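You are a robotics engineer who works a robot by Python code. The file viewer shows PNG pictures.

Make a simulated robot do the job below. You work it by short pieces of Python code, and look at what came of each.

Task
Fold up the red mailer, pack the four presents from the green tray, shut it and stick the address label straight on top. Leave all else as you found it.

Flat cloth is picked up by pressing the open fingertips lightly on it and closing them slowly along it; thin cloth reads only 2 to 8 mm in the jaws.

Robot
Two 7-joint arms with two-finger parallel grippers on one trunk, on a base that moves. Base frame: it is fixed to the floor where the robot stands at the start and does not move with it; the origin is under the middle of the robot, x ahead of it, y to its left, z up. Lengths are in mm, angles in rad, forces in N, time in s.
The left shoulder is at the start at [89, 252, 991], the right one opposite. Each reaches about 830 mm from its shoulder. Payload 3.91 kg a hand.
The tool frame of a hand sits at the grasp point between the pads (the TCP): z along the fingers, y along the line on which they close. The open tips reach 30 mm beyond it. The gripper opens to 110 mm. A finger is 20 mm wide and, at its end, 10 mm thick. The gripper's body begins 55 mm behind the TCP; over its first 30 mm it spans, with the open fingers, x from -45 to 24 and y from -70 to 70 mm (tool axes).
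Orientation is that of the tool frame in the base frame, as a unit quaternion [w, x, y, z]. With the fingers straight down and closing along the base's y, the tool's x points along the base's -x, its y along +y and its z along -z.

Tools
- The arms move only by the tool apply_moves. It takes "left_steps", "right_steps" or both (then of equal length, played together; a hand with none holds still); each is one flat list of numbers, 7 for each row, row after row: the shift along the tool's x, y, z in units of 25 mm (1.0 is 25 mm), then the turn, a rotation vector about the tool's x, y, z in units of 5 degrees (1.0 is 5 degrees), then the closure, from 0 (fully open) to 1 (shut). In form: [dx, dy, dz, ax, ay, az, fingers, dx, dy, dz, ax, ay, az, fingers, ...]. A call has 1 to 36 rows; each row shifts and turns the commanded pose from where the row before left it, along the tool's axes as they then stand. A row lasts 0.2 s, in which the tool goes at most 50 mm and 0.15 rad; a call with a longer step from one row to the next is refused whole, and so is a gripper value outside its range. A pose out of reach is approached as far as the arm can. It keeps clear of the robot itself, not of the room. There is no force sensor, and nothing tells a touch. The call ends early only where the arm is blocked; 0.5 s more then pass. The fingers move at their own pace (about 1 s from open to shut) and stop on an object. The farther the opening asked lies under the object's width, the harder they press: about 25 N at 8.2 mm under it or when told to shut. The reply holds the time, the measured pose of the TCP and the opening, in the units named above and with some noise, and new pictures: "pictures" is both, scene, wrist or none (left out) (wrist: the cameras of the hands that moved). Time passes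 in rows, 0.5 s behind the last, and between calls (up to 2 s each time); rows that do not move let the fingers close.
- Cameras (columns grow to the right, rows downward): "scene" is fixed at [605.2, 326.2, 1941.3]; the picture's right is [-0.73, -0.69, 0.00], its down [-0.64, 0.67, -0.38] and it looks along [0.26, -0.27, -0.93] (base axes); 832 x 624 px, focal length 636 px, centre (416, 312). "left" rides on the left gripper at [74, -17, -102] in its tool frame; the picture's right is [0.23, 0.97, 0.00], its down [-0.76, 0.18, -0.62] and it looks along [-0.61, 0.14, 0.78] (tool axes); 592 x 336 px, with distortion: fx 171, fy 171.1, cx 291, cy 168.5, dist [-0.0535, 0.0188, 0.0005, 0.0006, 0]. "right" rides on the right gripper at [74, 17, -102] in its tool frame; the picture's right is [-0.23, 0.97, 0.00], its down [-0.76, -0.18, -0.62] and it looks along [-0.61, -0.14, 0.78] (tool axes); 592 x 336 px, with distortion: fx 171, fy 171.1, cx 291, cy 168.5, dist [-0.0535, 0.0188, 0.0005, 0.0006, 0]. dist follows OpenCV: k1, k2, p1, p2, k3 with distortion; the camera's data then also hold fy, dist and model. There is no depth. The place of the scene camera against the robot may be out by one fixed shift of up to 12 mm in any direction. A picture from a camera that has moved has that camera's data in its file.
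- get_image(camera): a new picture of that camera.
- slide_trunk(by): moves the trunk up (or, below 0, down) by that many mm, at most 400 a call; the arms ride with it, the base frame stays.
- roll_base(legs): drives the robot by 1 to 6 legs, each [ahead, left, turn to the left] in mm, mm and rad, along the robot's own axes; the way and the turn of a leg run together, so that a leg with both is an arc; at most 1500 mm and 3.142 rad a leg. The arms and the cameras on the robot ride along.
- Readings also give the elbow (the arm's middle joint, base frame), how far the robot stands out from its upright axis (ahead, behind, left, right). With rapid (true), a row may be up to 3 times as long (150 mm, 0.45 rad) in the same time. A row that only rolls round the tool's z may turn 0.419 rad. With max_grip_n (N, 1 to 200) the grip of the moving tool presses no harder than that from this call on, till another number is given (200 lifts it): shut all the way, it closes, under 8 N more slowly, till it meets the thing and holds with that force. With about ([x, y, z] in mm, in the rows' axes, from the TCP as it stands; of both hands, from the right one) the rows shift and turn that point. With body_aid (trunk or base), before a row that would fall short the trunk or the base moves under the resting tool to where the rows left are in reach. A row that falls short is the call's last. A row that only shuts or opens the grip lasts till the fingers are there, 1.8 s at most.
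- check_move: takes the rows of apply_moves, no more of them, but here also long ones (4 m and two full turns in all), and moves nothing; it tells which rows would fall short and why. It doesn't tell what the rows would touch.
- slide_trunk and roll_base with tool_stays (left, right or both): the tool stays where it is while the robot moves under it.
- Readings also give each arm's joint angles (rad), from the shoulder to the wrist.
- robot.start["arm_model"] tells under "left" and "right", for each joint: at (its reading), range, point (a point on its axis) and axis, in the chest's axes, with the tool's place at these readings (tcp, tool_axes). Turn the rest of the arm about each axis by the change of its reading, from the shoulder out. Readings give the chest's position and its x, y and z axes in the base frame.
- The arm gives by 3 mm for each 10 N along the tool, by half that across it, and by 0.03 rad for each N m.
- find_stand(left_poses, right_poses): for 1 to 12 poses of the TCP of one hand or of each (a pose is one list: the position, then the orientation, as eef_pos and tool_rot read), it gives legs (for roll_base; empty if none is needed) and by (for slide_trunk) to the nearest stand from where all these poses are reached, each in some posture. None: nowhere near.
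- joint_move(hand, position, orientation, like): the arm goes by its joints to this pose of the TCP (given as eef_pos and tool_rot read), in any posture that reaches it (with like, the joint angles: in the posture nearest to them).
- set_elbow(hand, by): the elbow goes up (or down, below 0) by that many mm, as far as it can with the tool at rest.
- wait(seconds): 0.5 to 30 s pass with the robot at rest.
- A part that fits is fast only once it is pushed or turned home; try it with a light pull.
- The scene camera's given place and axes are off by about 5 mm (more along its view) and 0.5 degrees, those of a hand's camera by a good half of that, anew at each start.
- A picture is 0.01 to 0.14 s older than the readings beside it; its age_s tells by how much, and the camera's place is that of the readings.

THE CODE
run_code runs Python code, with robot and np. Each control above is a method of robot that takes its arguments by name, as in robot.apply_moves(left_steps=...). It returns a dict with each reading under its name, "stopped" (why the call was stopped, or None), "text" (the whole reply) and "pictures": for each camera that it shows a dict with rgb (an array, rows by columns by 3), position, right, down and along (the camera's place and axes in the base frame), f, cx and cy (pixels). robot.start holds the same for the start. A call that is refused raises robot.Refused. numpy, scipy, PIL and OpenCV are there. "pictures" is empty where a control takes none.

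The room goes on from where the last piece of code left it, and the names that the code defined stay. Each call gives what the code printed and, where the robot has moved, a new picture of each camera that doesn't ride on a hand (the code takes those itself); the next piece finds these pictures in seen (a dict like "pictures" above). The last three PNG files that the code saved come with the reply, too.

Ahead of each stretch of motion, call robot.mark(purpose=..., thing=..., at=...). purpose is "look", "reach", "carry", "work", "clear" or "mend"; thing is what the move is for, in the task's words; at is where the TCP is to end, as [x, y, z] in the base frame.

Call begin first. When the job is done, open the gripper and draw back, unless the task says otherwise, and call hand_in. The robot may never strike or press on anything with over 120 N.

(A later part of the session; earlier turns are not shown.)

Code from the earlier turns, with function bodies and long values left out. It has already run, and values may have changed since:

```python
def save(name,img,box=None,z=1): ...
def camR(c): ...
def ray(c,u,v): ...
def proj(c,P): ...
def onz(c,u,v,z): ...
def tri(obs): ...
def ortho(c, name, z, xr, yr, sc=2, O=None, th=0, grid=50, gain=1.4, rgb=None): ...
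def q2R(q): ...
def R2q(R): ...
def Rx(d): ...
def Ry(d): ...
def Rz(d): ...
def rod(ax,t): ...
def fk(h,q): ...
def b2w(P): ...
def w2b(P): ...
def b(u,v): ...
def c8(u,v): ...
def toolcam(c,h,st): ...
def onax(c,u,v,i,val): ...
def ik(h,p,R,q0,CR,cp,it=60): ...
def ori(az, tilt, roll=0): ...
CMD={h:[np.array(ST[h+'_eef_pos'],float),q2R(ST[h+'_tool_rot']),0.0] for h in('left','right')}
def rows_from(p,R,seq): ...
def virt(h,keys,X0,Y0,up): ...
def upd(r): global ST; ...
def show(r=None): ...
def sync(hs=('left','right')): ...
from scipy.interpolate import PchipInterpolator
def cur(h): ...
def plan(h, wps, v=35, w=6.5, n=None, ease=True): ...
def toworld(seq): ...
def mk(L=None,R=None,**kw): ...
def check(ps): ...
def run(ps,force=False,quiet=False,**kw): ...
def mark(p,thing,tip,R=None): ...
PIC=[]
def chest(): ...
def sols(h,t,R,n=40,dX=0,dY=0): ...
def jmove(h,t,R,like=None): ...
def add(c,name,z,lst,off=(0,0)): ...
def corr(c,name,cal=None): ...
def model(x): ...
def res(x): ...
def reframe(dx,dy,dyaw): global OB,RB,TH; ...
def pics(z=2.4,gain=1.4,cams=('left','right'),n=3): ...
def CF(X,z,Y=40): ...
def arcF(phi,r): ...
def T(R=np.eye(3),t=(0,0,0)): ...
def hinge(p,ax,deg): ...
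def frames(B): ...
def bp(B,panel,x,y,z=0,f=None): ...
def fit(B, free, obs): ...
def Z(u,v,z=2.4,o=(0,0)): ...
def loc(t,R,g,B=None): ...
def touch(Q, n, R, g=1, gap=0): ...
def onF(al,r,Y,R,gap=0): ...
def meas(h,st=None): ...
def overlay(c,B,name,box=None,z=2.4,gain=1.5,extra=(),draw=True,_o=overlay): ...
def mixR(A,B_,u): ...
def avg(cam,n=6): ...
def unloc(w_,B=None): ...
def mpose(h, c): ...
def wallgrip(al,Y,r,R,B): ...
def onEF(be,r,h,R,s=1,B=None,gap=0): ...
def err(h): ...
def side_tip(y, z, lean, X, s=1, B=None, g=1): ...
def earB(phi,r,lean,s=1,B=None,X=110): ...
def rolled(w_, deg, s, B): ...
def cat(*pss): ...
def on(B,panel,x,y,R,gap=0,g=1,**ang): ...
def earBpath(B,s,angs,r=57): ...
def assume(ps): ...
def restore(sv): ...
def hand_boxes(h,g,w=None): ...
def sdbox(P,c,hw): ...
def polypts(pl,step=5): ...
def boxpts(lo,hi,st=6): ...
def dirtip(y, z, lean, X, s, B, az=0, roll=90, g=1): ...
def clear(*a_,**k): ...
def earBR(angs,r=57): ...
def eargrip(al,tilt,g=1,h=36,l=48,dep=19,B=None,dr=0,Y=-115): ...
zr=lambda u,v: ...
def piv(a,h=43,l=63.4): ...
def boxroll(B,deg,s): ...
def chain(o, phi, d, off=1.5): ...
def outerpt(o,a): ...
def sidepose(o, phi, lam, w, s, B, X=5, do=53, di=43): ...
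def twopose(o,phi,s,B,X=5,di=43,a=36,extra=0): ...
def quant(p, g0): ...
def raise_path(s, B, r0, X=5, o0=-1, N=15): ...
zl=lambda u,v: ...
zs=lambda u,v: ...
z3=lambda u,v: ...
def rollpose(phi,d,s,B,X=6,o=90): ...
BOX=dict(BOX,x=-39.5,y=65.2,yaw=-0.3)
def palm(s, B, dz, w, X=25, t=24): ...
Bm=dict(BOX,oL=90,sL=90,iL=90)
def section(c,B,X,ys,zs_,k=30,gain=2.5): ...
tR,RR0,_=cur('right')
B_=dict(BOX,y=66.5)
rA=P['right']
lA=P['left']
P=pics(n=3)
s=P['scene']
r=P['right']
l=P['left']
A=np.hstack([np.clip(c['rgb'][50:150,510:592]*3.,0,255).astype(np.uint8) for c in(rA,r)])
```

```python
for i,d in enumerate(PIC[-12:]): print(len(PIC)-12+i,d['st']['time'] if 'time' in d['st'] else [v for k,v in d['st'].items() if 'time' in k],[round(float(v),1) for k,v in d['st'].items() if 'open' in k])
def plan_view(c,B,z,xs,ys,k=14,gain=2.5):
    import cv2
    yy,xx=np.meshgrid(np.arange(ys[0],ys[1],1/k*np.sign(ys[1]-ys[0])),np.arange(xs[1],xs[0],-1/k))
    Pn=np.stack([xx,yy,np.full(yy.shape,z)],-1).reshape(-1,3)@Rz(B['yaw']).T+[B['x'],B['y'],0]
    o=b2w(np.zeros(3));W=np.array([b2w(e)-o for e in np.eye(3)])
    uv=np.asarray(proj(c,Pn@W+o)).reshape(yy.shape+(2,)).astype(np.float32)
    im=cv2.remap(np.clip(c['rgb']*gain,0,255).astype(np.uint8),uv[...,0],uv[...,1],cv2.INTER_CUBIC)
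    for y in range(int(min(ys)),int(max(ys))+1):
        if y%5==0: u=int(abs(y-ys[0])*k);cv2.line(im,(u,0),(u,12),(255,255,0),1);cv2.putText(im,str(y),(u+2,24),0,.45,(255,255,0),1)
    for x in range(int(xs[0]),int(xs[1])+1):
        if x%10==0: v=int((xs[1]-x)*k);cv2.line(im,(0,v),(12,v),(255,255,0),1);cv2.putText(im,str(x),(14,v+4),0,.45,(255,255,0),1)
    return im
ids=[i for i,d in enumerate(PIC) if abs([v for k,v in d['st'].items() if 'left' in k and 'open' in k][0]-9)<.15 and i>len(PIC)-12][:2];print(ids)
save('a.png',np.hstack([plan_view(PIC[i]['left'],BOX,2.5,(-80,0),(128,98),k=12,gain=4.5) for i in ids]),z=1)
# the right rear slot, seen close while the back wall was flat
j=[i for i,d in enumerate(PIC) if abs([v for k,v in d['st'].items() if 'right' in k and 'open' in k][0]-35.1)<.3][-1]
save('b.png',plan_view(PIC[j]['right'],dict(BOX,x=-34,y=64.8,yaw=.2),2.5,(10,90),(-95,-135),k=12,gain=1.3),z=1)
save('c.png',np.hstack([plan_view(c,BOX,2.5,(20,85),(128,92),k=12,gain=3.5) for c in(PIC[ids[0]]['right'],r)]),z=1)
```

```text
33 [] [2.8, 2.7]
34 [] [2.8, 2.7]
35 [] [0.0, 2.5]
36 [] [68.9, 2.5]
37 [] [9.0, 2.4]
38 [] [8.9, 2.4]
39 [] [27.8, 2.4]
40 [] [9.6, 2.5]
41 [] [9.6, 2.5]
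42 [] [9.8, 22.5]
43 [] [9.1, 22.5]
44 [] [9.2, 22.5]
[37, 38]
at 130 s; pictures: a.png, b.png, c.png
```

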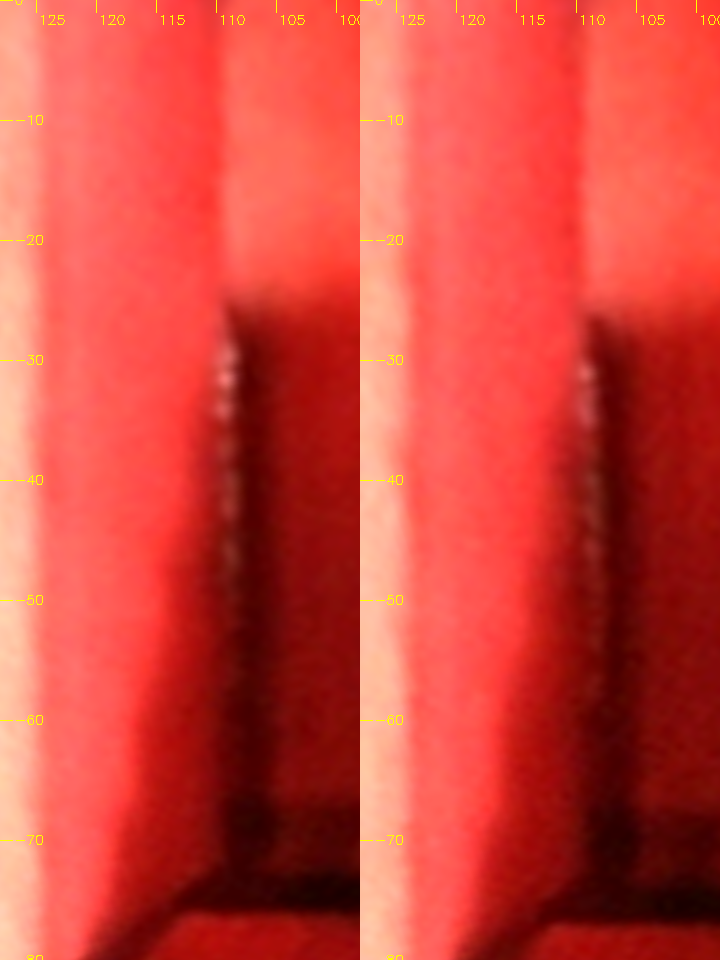

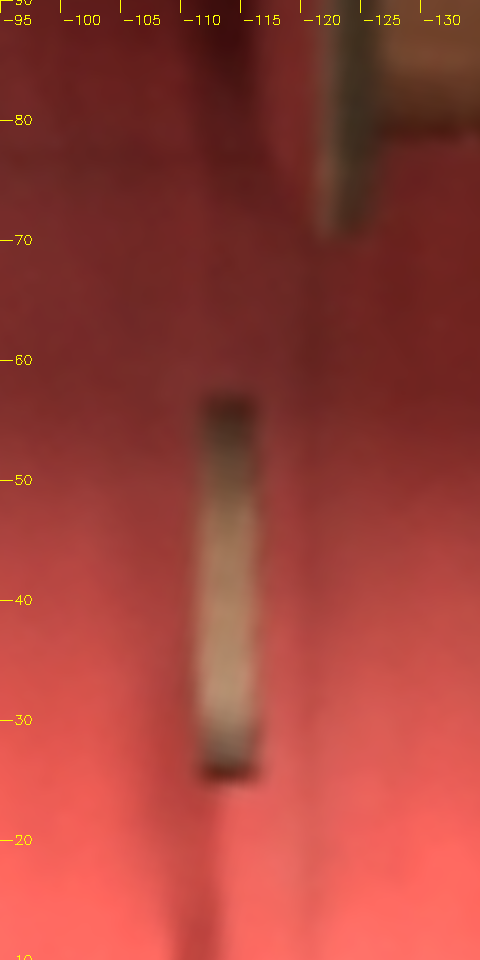

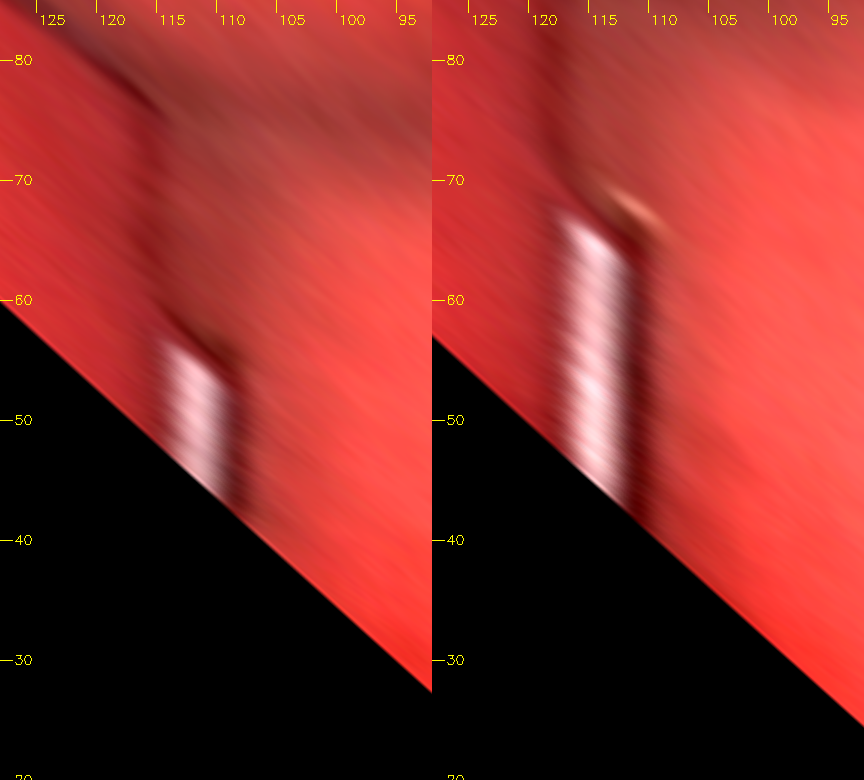

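```python
Bm=dict(BOX,oL=90,sL=65,iL=115,B=83.5)
overlay(s,Bm,'a.png',box=(380,240,690,500),z=4,gain=1.7)
overlay(r,Bm,'b.png',gain=1.8)
overlay(l,Bm,'c.png',gain=1.8)
```

```text
at 130 s; pictures: a.png, b.png, c.png
```

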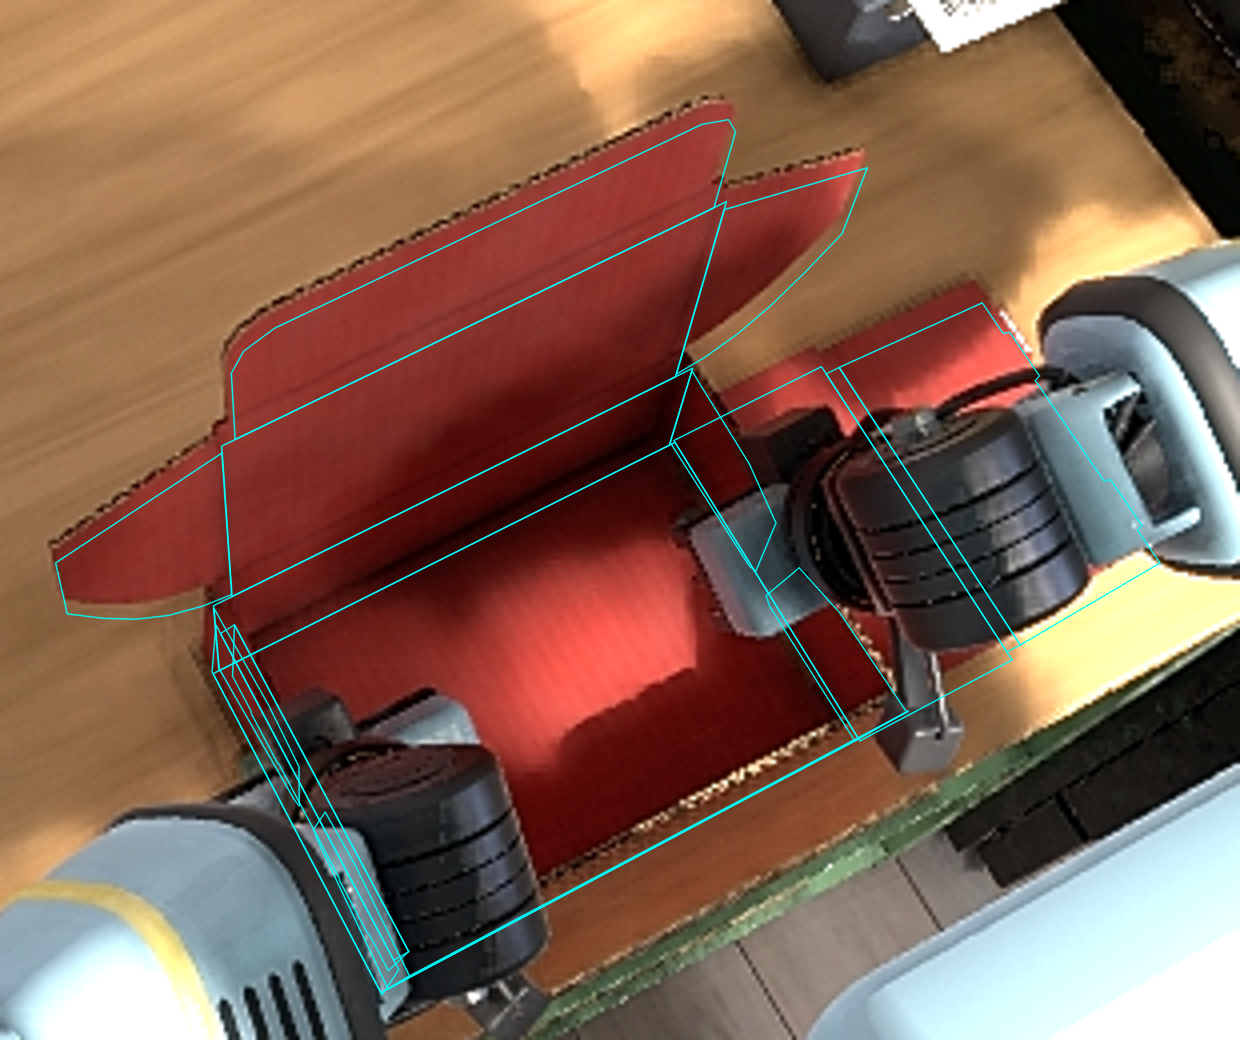

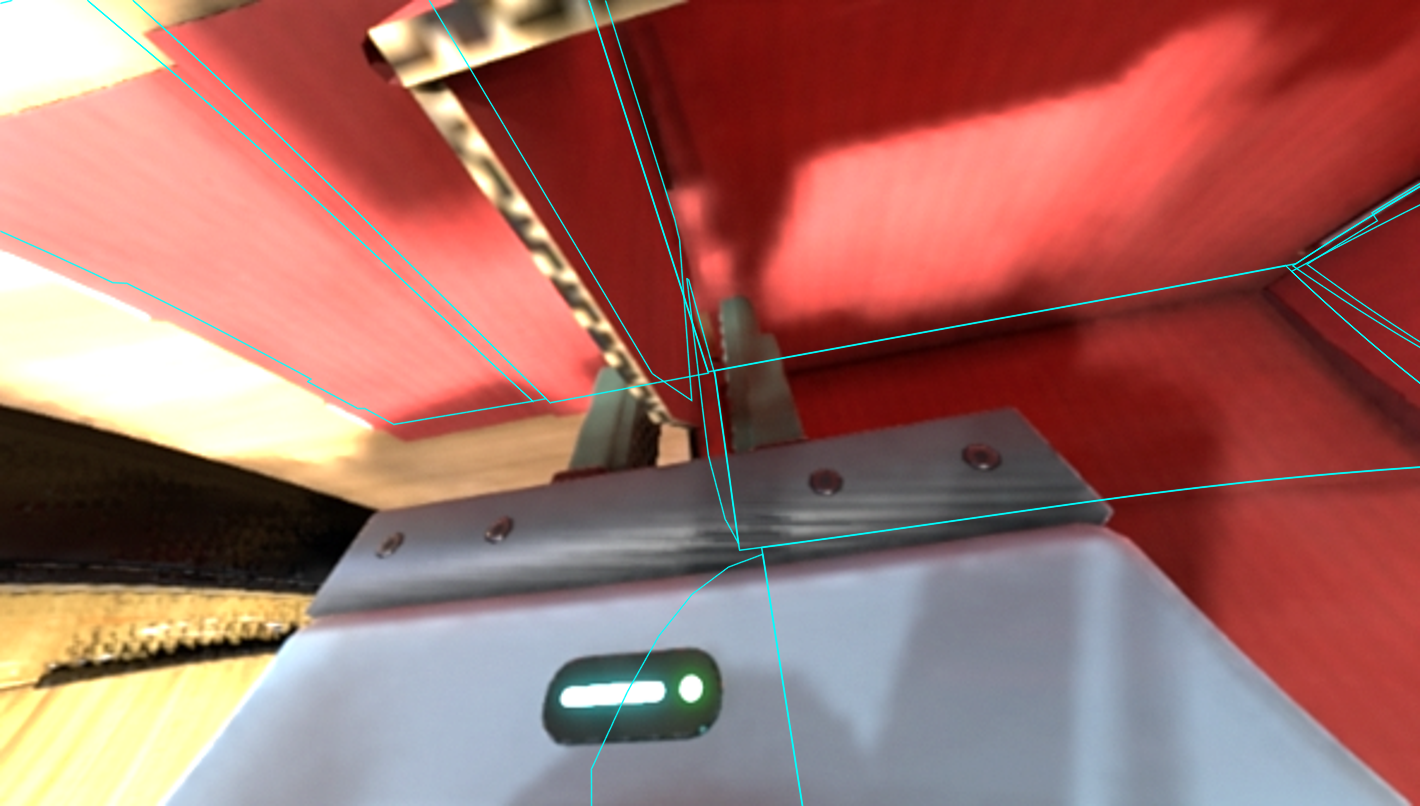

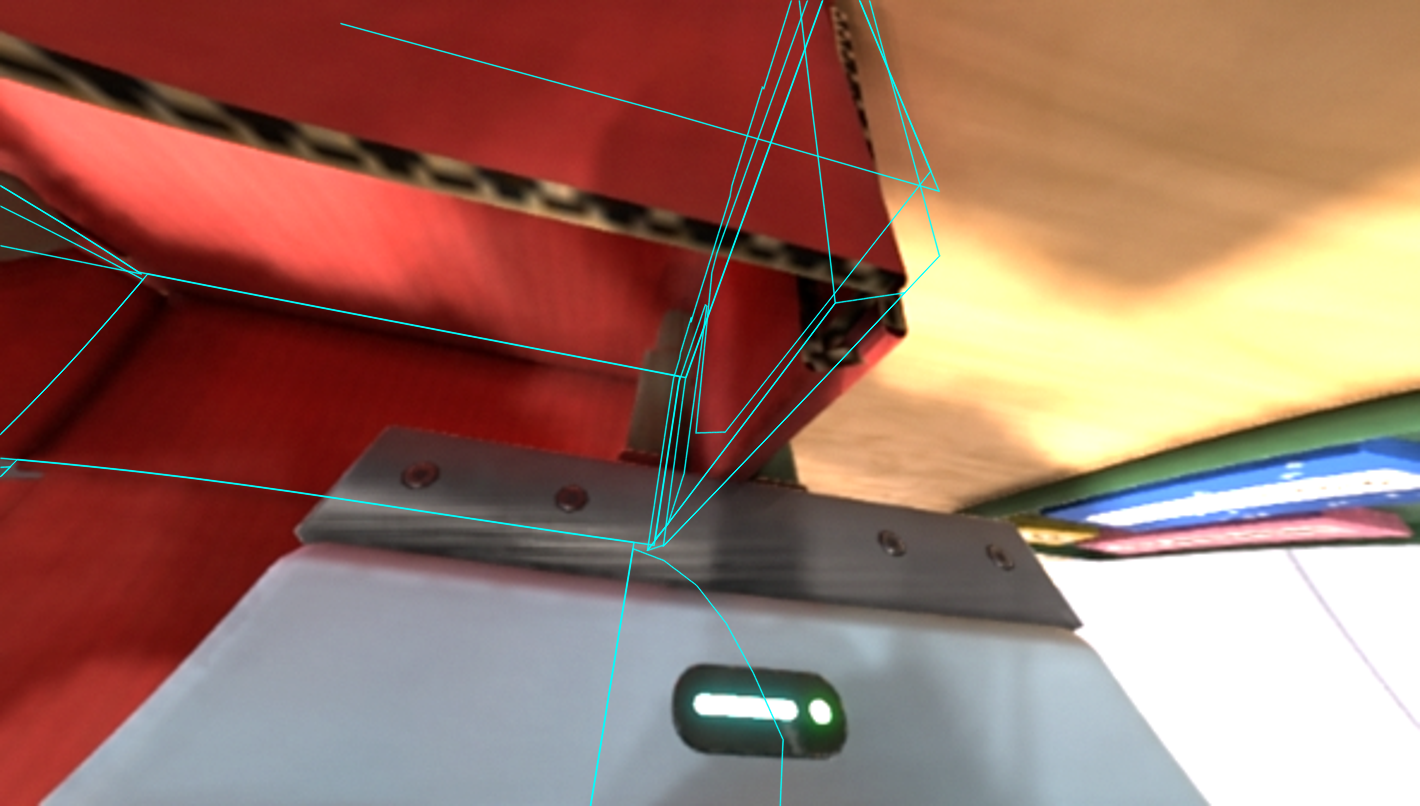

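```python
zs=lambda u,v:Z(u,v,4,(380,240))
obs=[(s,'iR',(70,-280.5),zs(973,279)),(s,'oR',(77,-197),zs(815,348)),(s,'wR',(272,-176),zs(863,151)),(s,'wL',(272,176),zs(49,544)),(s,'lid',(303,106.5),zs(213,425)),(s,'lid',(303,-106.5),zs(722,183)),(s,'B',(154.5,115),zs(206,587)),
(r,'iR',(70,-280.5),zr(405,441)),(r,'oR',(-77,-197),zr(143,36)),(r,'F',(-154.4,-115),zr(385,58)),(r,'floor',(74.8,110,1.2),zr(1265,290)),(l,'F',(-154.4,115),zr(893,285)),(l,'oL',(-77,197),zr(897,332)),(l,'floor',(76,-115),zr(165,293))]
Bf=fit(dict(Bm,x=-29),['x','y','yaw','B','F','lid'],obs)
Bf=fit(dict(Bm,x=-29,lid=-.5),['x','y','yaw','B','F'],obs)
overlay(s,Bf,'a.png',box=(380,240,690,500),z=4,gain=1.7)
overlay(r,Bf,'b.png',gain=1.8)
print(unloc(meas('right')+(0,),Bf)[0],unloc(meas('left')+(0,),Bf)[0])
print(clear('right',meas('right')+(.8,),Bf))
```

```text
{'x': -30.9, 'y': 63.9, 'yaw': -0.2, 'B': 83.6, 'F': 86.8, 'lid': 0.2} res [ 1.7  0.6  1.1  0.1  0.8  0.9  0.2  3.6  6.1 11.   7.4 18.8 16.   2.1]
{'x': -30.8, 'y': 63.8, 'yaw': -0.2, 'B': 84.1, 'F': 86.7} res [ 1.7  0.5  1.   0.2  0.7  0.9  0.5  3.6  6.  10.8  7.5 19.  16.4  2.1]
[  25.22 -113.55   11.48] [ 15.12 116.54  14.35]
[('tip+', 'table', 8.1), ('tip-', 'table', 8.1), ('tip+', 'floor', 5.0), ('tip-', 'floor', 7.9), ('tip+', 'eBR', 8.8), ('fin+', 'eBR', 8.9), ('tip-', 'eBR', 9.1), ('fin-', 'eBR', 9.6), ('fin+', 'eFR', 8.2), ('car+', 'eFR', 4.7), ('fin-', 'eFR', 11.1), ('car-', 'eFR', 6.5), ('body', 'eFR', 5.4), ('tip-', 'oR', 5.2)]
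at 130 s; pictures: a.png, b.png
```

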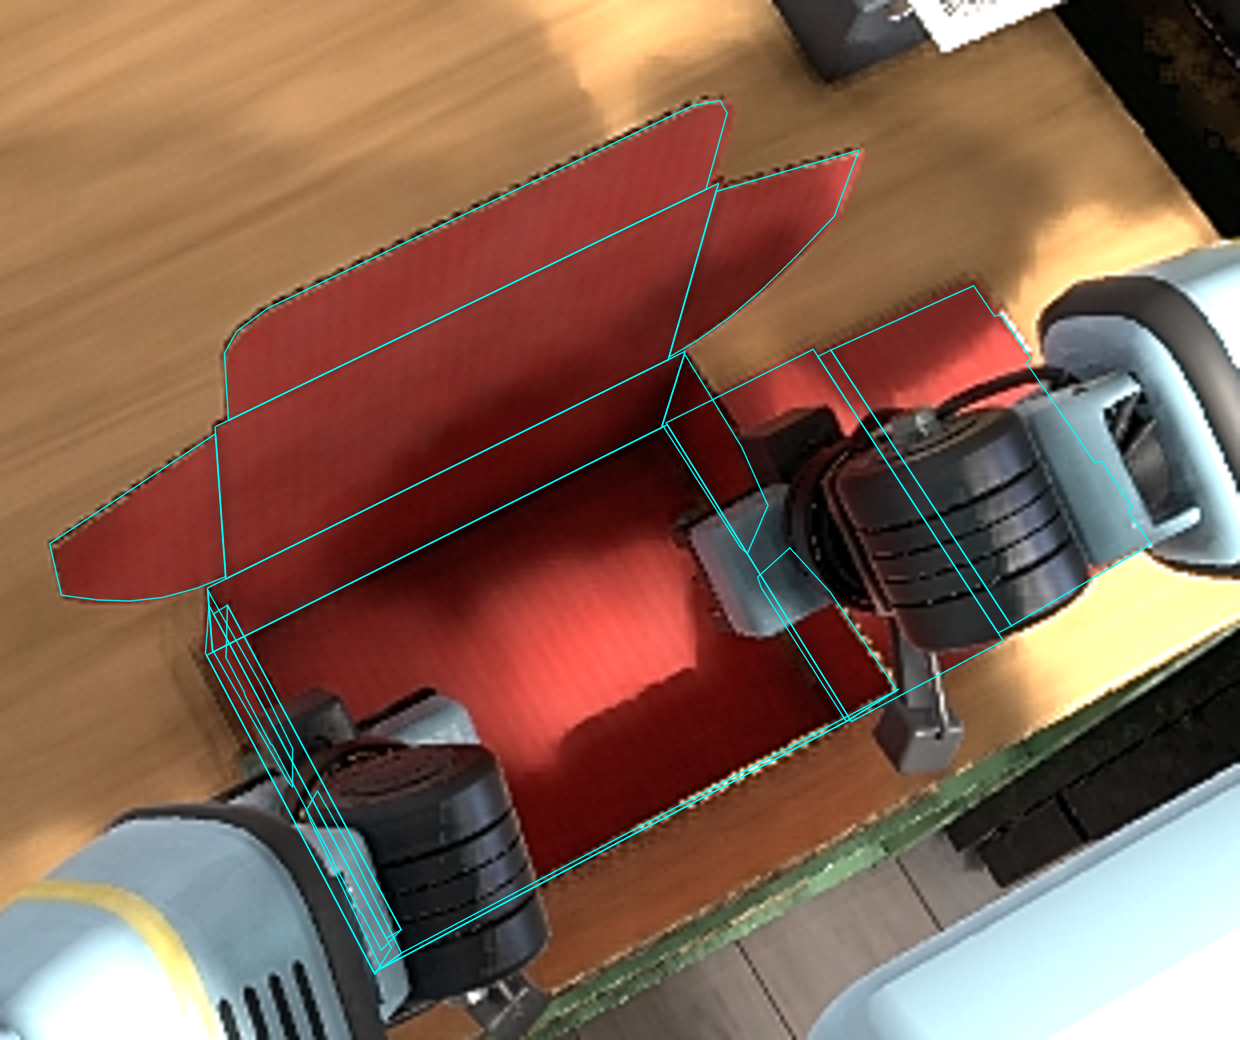

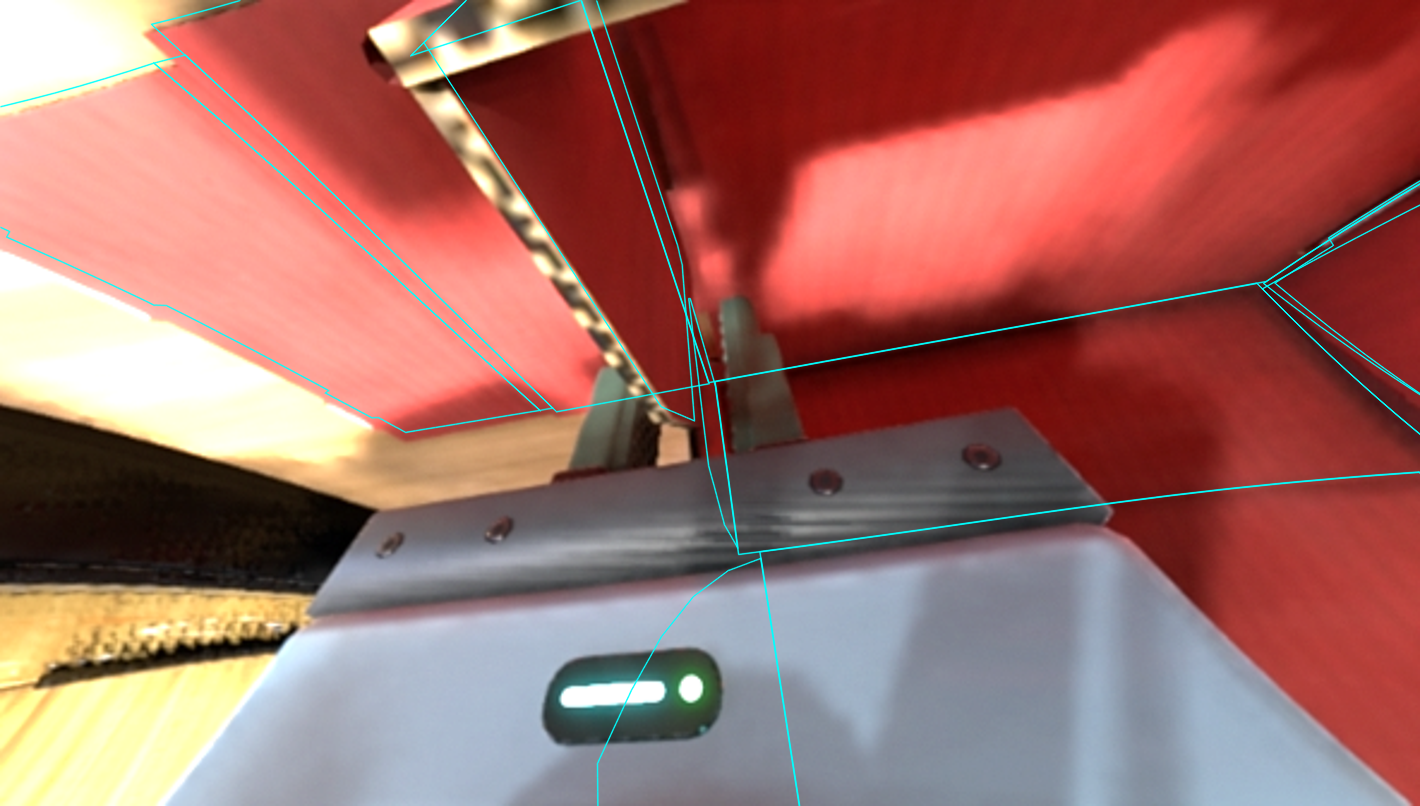

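```python
BOX=dict(Bf,x=-30.5,y=64.5,yaw=-.2,B=84,F=87)
def about_back(w_,deg,B):
    p=loc([76,0,1.6],np.eye(3),0,B)[0];M=rod(Rz(B['yaw'])@np.array([0,-1.,0]),np.radians(deg));return (p+M@(w_[0]-p),M@w_[1],w_[2])
g=loc([44,-114.5,25],ori(0,13),1-22/110,BOX);print(clear('right',g,BOX,lim=14))
ge=about_back((g[0],g[1],1),7,BOX);print(clear('right',ge,dict(BOX,B=91),lim=10))
mark('mend','stand the back wall of the red mailer upright',ge[0],ge[1])
pr=plan('right',[g],n=3,ease=False);pl=[palm(1,B_,-7,5),palm(1,B_,-1,5),palm(1,B_,0,9)]
run({'left':pl,'right':pr},quiet=True)
run({'right':[(g[0],g[1],1)]},quiet=True)
run({'right':[about_back((g[0],g[1],1),a,BOX) for a in(2.5,5,7)]})
P=pics(n=3);rA=P['right'];lA=P['left'];sA=P['scene']
mark('work','press the top of the left wall down so the tabs click',palm(1,B_,-9,9)[0],palm(1,B_,-9,9)[1])
run({'left':[palm(1,B_,-5,9),palm(1,B_,-10,9)]})
P=pics(n=3);s=P['scene'];r=P['right'];l=P['left']
save('a.png',np.hstack([section(c,BOX,-73,(128,104),(68,92),k=24) for c in(lA,l)]),z=1)
A=np.hstack([np.clip(c['rgb'][30:130,510:592]*3.,0,255).astype(np.uint8) for c in(rA,r)]);save('b.png',A,z=8)
overlay(s,dict(BOX,B=90),'c.png',box=(380,240,690,500),z=4,gain=1.7)
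```

```text
[('tip+', 'eBR', 8.7), ('fin+', 'eBR', 8.4), ('tip-', 'eBR', 9.7), ('fin-', 'eBR', 9.9)]
[('tip+', 'eBR', -2.3), ('fin+', 'eBR', -2.6), ('tip-', 'eBR', -1.2), ('fin-', 'eBR', -1.1)]
left tip [-12.2 179.9  15.9] err [ 1.8 -0.9  1.8] rot [-0.3  0.3  0.4] open 9.6 q [2.545, 0.564, -2.147, 2.206, -1.908, 1.107, -1.431] elb [-153.  452.  353.]
right tip [ 10.8 -50.   21. ] err [0.6 0.1 0.2] rot [-0.   0.6  0.5] open 2.7 q [2.089, 0.545, -1.597, 2.016, 1.21, -1.517, 1.491] elb [-123. -351.  239.]
t 133.1 stopped None
left tip [-13.8 181.2  12.4] err [0.3 0.3 8.3] rot [-0.3  0.4  0.7] open 10.1 q [2.532, 0.562, -2.147, 2.199, -1.911, 1.105, -1.429] elb [-153.  452.  350.]
right tip [ 10.4 -50.1  20.8] err [ 0.2  0.1 -0. ] rot [-0.1  0.5  0.3] open 2.7 q [2.089, 0.543, -1.599, 2.018, 1.208, -1.517, 1.492] elb [-123. -351.  239.]
t 133.8 stopped None
at 134 s; pictures: scene, a.png, b.png, c.png
```

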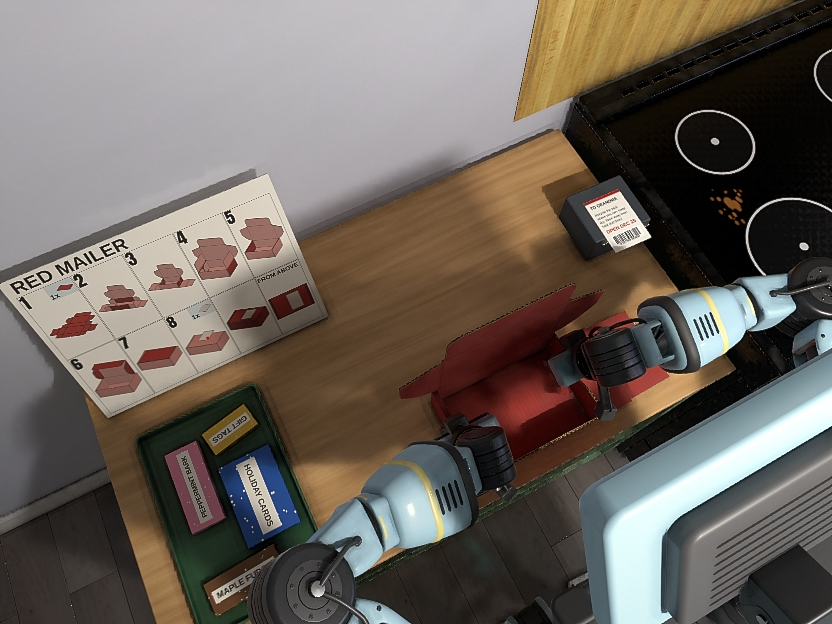

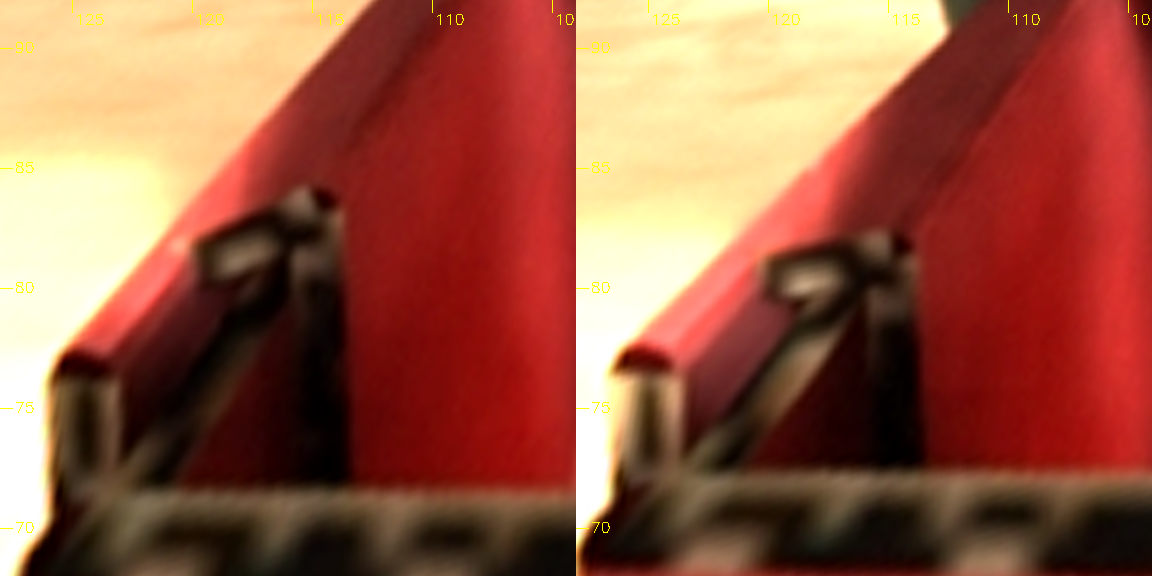

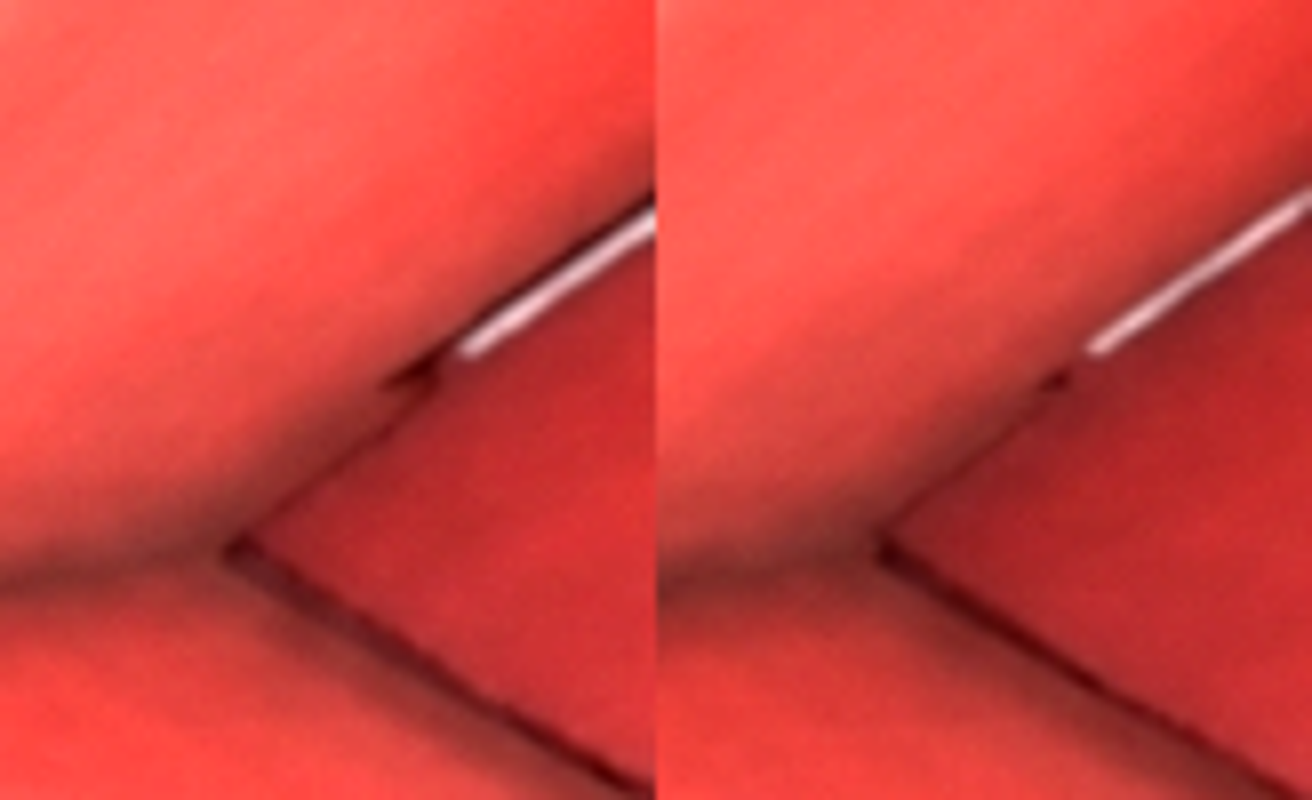

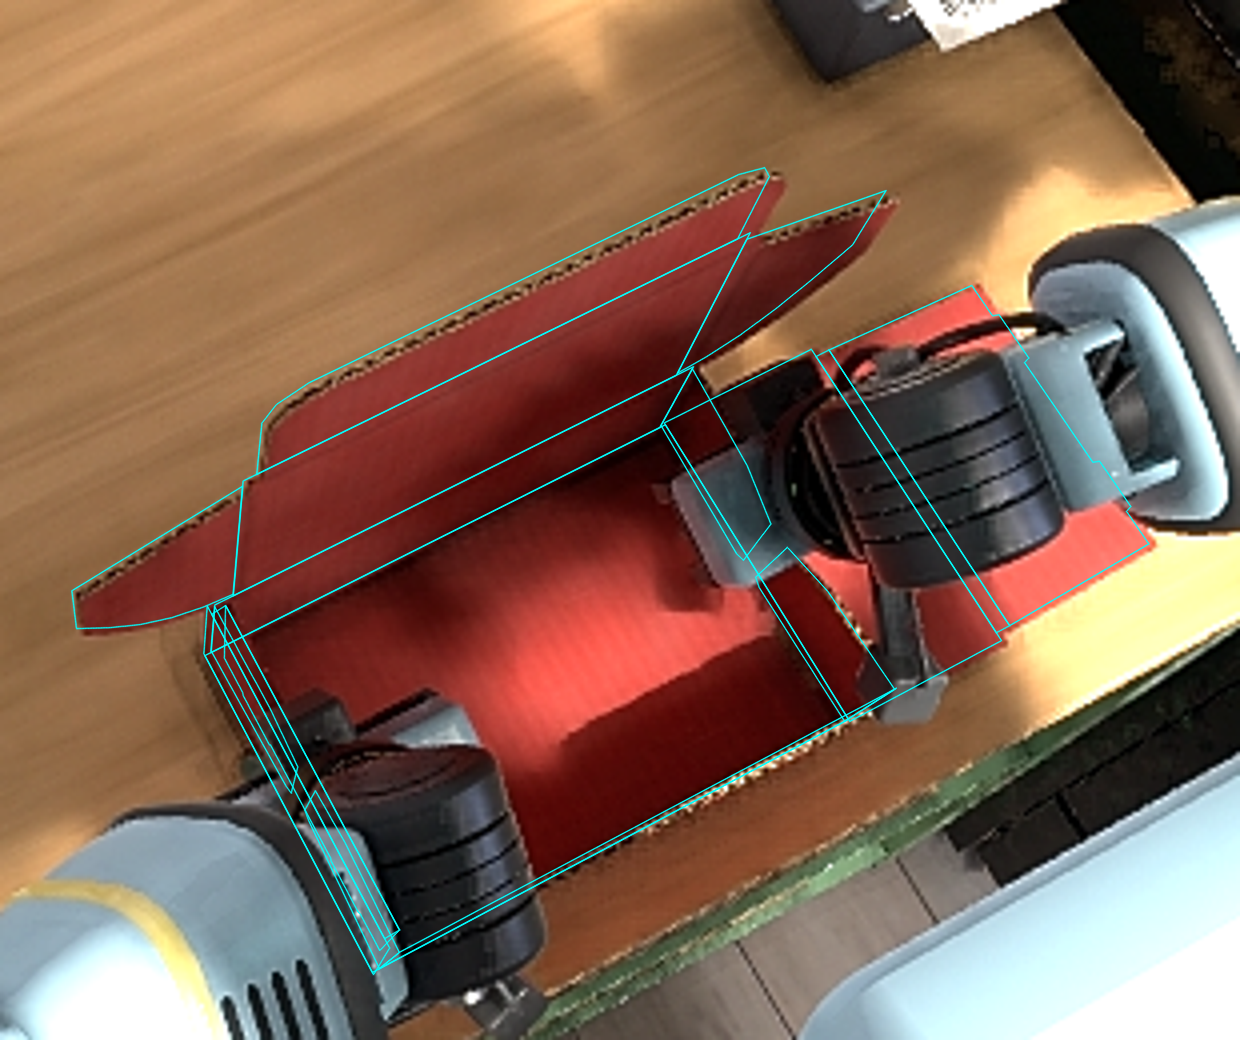

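```python
rB=r;lB=l
mark('work','check that the left wall tabs hold',palm(1,B_,2,26)[0],palm(1,B_,2,26)[1])
run({'left':[palm(1,B_,-13,9),palm(1,B_,-5,9),palm(1,B_,2,9),palm(1,B_,2,26)]})
P=pics(n=3);s=P['scene'];r=P['right'];l=P['left']
save('a.png',np.hstack([section(c,BOX,-73,(130,106),(68,92),k=24) for c in(lB,l)]),z=1)
A=np.hstack([np.clip(c['rgb'][30:130,510:592]*3.,0,255).astype(np.uint8) for c in(rB,r)]);save('b.png',A,z=8)
overlay(l,Bm,'c.png',gain=2,draw=False)
```

```text
left tip [-14.4 181.4  18. ] err [-0.5  0.6  1.8] rot [-0.3 -0.1  0.2] open 25.8 q [2.543, 0.572, -2.14, 2.213, -1.915, 1.11, -1.435] elb [-153.  454.  353.]
right tip [ 11.1 -49.8  21. ] err [0.8 0.3 0.2] rot [-0.1  0.3  0.5] open 2.7 q [2.089, 0.545, -1.599, 2.019, 1.206, -1.517, 1.492] elb [-123. -351.  239.]
t 134.8 stopped None
at 135 s; pictures: scene, a.png, b.png, c.png
```

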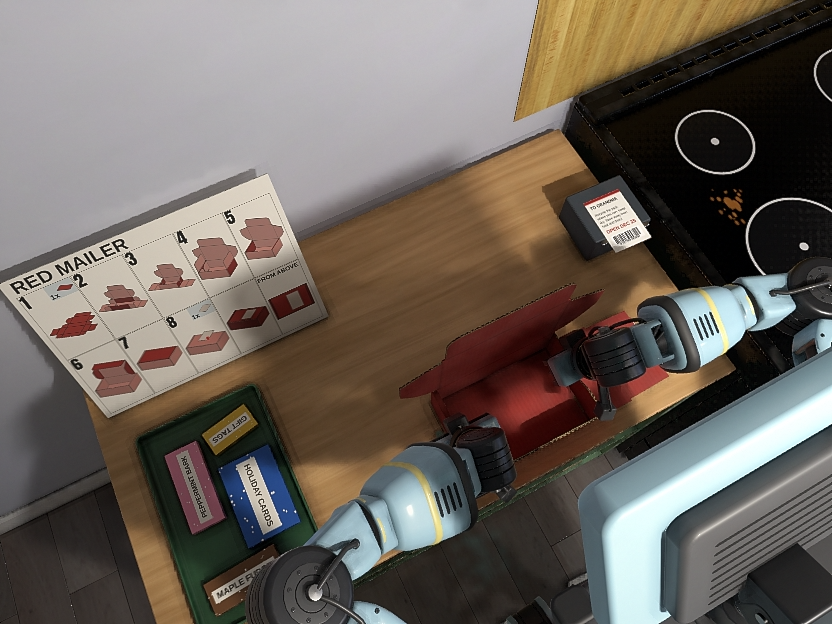

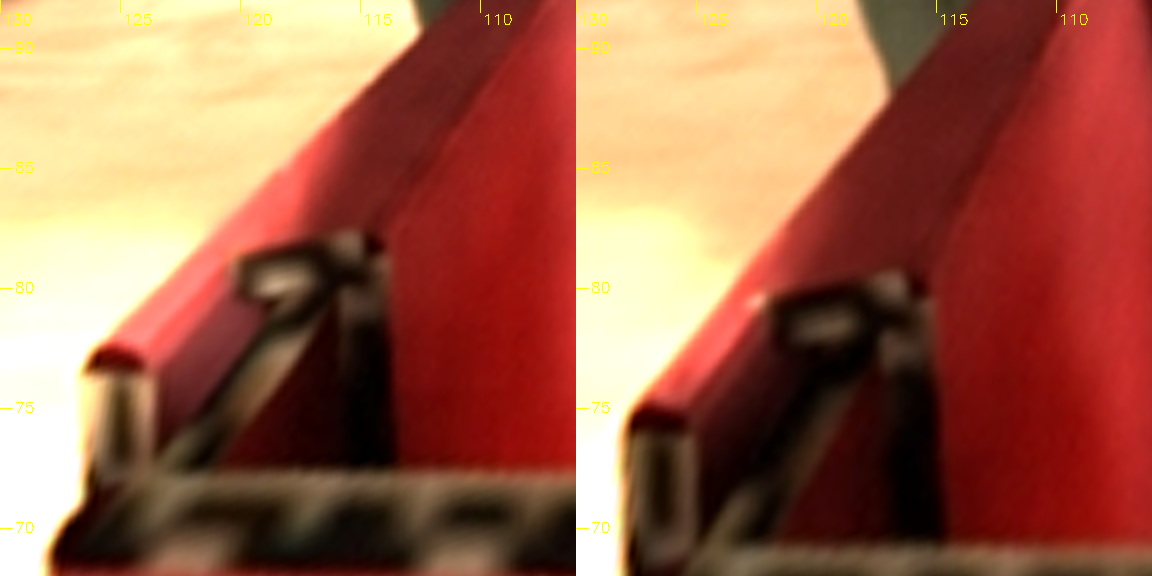

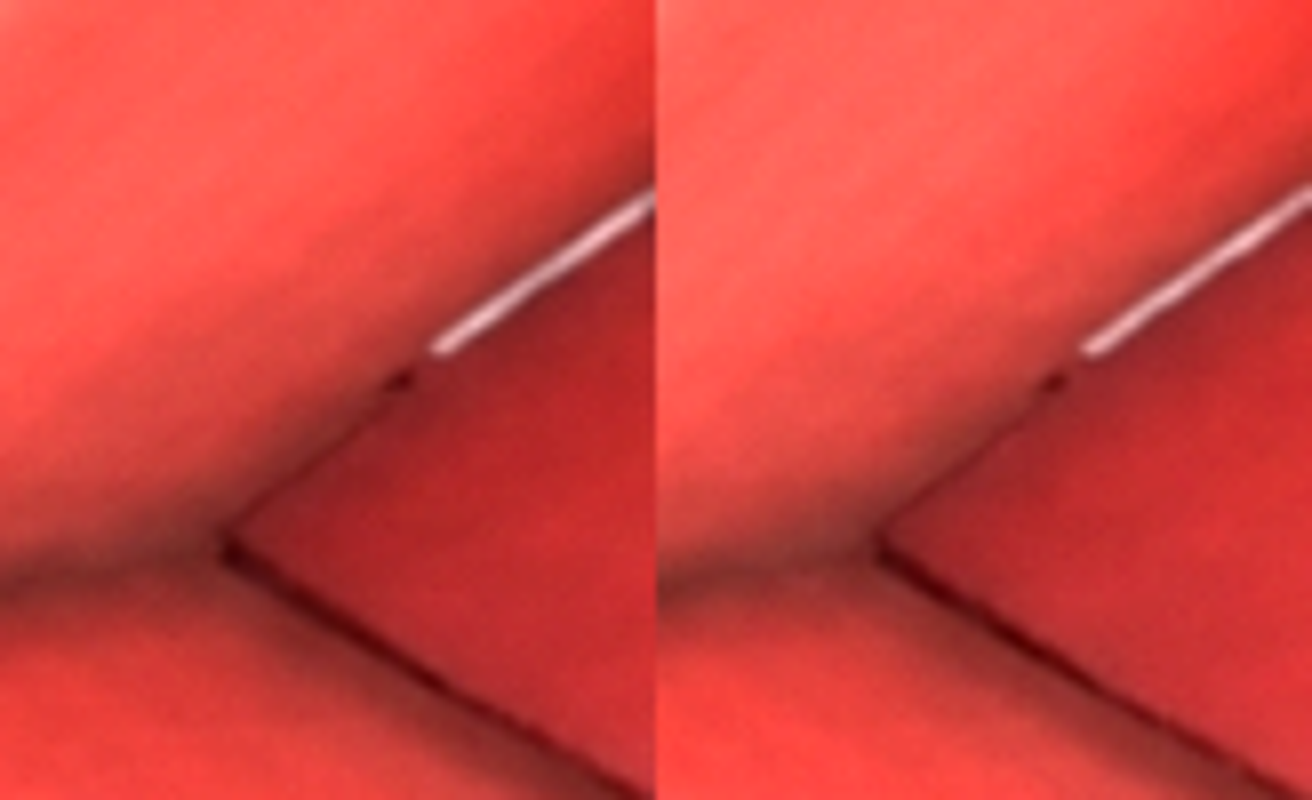

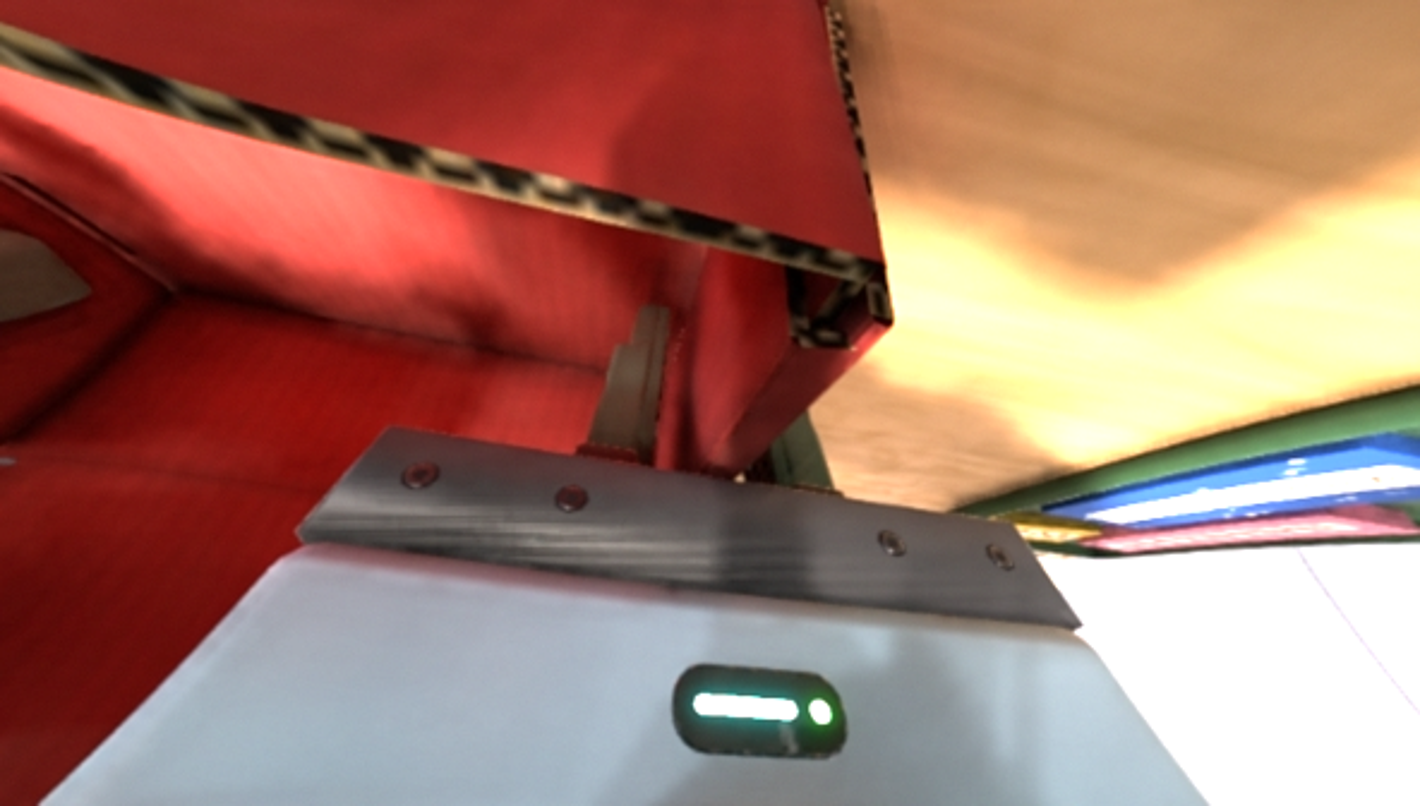

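```python
BOX=dict(BOX,x=-31,y=64.5,yaw=-.3,B=88,F=87,oL=90,sL=80,iL=100)
def tilted(w_,t=24,back=3): return (w_[0]-back*w_[1][:,2],w_[1]@Ry(-t),w_[2])
print(np.round(tilted((np.zeros(3),ori(0,0),1))[1]-ori(0,24),3).max())
BR=dict(boxroll(BOX,10,-1),oL=90,oR=-2,sR=0,iR=0)
E=bp(BR,'iR',18,-280.5,-1.5);print('edge',E)
lam=42;RR=Rz(BOX['yaw'])@ori(90,lam,0);cv=-RR[:,1] if RR[2,1]<0 else RR[:,1]
entry=tilted((E+23.5*RR[:,2]-14*cv,RR,1));pre=(entry[0]-42*RR[:,2],entry[1],1)
print(entry[0],pre[0],clear('right',entry,BR,lim=20),clear('right',pre,BR,lim=20))
tL,RL0,_=cur('left');tR,RR0,_=cur('right');holdL=(tL+[0,.5,0],RL0,1);BH=dict(BOX)
Rw=[(tR-62*RR0[:,2]+[0,0,0],RR0,.78),(np.array([-15,-95,112.]),mixR(RR0,pre[1],.3),.78),(np.array([-12,-200,108.]),mixR(RR0,pre[1],.9),.78),pre]
pr=plan('right',Rw,v=36,w=8);N=len(pr);pr=[(a,b,.78 if i<4 else 1) for i,(a,b,c) in enumerate(pr)]
rolls=np.clip((np.arange(N)-(N-7))/6,0,1);rolls=10*(3*rolls**2-2*rolls**3)
pl=[rolled((holdL[0],RL0,1),a,-1,BH) for a in rolls]
for i in range(N):
    Bm=dict(boxroll(BOX,rolls[i],-1),oL=90,oR=-min(2,rolls[i]))
    print(i,pr[i][0].round(0),round(rolls[i],1),clear('right',pr[i],Bm,lim=10),[c for c in clear('left',pl[i],Bm,lim=10) if c[1] in('table','tray') and c[0][:3]!='tip'])
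ps1={'left':[holdL]+pl,'right':[(tR,RR0,.78)]+pr};print(check(ps1))
def raise_path2(s,B,r0,X=18,o0=-1,l0=42):
    K=np.array([[0,r0,o0,0,l0+r0,0],[2.5,r0*.6,13,13,52,0],[5.5,0,39,35,54,22],[8.5,0,60,55,62,55],[11,0,76,76,66,76.5]])
    f=PchipInterpolator(K[:,0],K[:,1:]);out=[]
    for u in range(12):
        ro,o,ph,lam,w=f(u);p=sidepose(o,ph,lam,w,s,B,X) if u<11 else twopose(o,ph,s,B,X)[0]
        out.append((ro,rolled(tilted(p),ro,s,B),o,ph))
    for o,ph in((80,80),(84,84),(87,88),(89,92)): out.append((0,tilted(twopose(o,ph,s,B,X)[0]),o,ph))
    return out
sv={h:list(CMD[h]) for h in CMD};assume(ps1)
rp=raise_path2(-1,BOX,10);W=[x[1] for x in rp]+[tilted(rollpose(ph,d,-1,BOX,18)[0]) for ph,d in((111,44),(143,53),(180,59))]+[palm(-1,BOX,-10,8,X=18)]
print(check({'right':W}));restore(sv)
for ro,p,o,ph in rp: print(p[0].round(0),[c for c in clear('right',p,dict(boxroll(BOX,ro,-1),oL=90,oR=o,sR=ph/2,iR=ph/2),lim=10) if c[0][:3] not in('tip','fin')])
```

```text
0.0
edge [ -14.44 -211.13   63.71]
[ -14.43 -207.82   39.11] [ -14.57 -235.92   70.32] [('body', 'stove', 15.4), ('tip+', 'iR', 3.6), ('fin+', 'iR', -1.4), ('tip-', 'iR', 13.6), ('fin-', 'iR', 13.6)] [('body', 'stove', 15.5), ('tip+', 'iR', 16.0)]
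0 [  1. -50.  42.] 0.0 [('tip+', 'eBR', 9.6), ('fin+', 'eBR', 9.5)] []
1 [ -9. -50.  73.] 0.0 [('tip+', 'eBR', 9.5)] []
2 [-13. -61.  97.] 0.0 [] []
3 [-15. -92. 112.] 0.0 [] []
4 [ -15. -121.  112.] 0.7 [] []
5 [ -13. -153.  111.] 2.6 [] []
6 [ -12. -184.  109.] 5.0 [] []
7 [ -12. -209.  104.] 7.4 [] []
8 [ -14. -227.   84.] 9.3 [] []
9 [ -15. -236.   70.] 10.0 [] []
every row is in reach
right hand would fall short: row 17, 18, 19, 20 (row 17: the arm would meet the other arm; short by 10.0 mm and 0.262 rad; the last pose is in reach with the trunk moved by 50.0 mm; with body_aid the robot looks for a place from which the rows are in reach)
[ -14. -204.   45.] []
[ -14. -201.   54.] []
[ -14. -196.   66.] []
[ -14. -185.   79.] []
[ -14. -174.   85.] []
[ -14. -159.   89.] []
[ -14. -140.   96.] []
[ -14. -122.   99.] []
[ -14. -103.   96.] []
[-14. -83.  91.] []
[-14. -66.  83.] []
[-14. -51.  72.] []
[-14. -45.  71.] []
[-14. -40.  69.] []
[-14. -36.  66.] []
[-14. -33.  64.] []
at 135 s; pictures: scene
```

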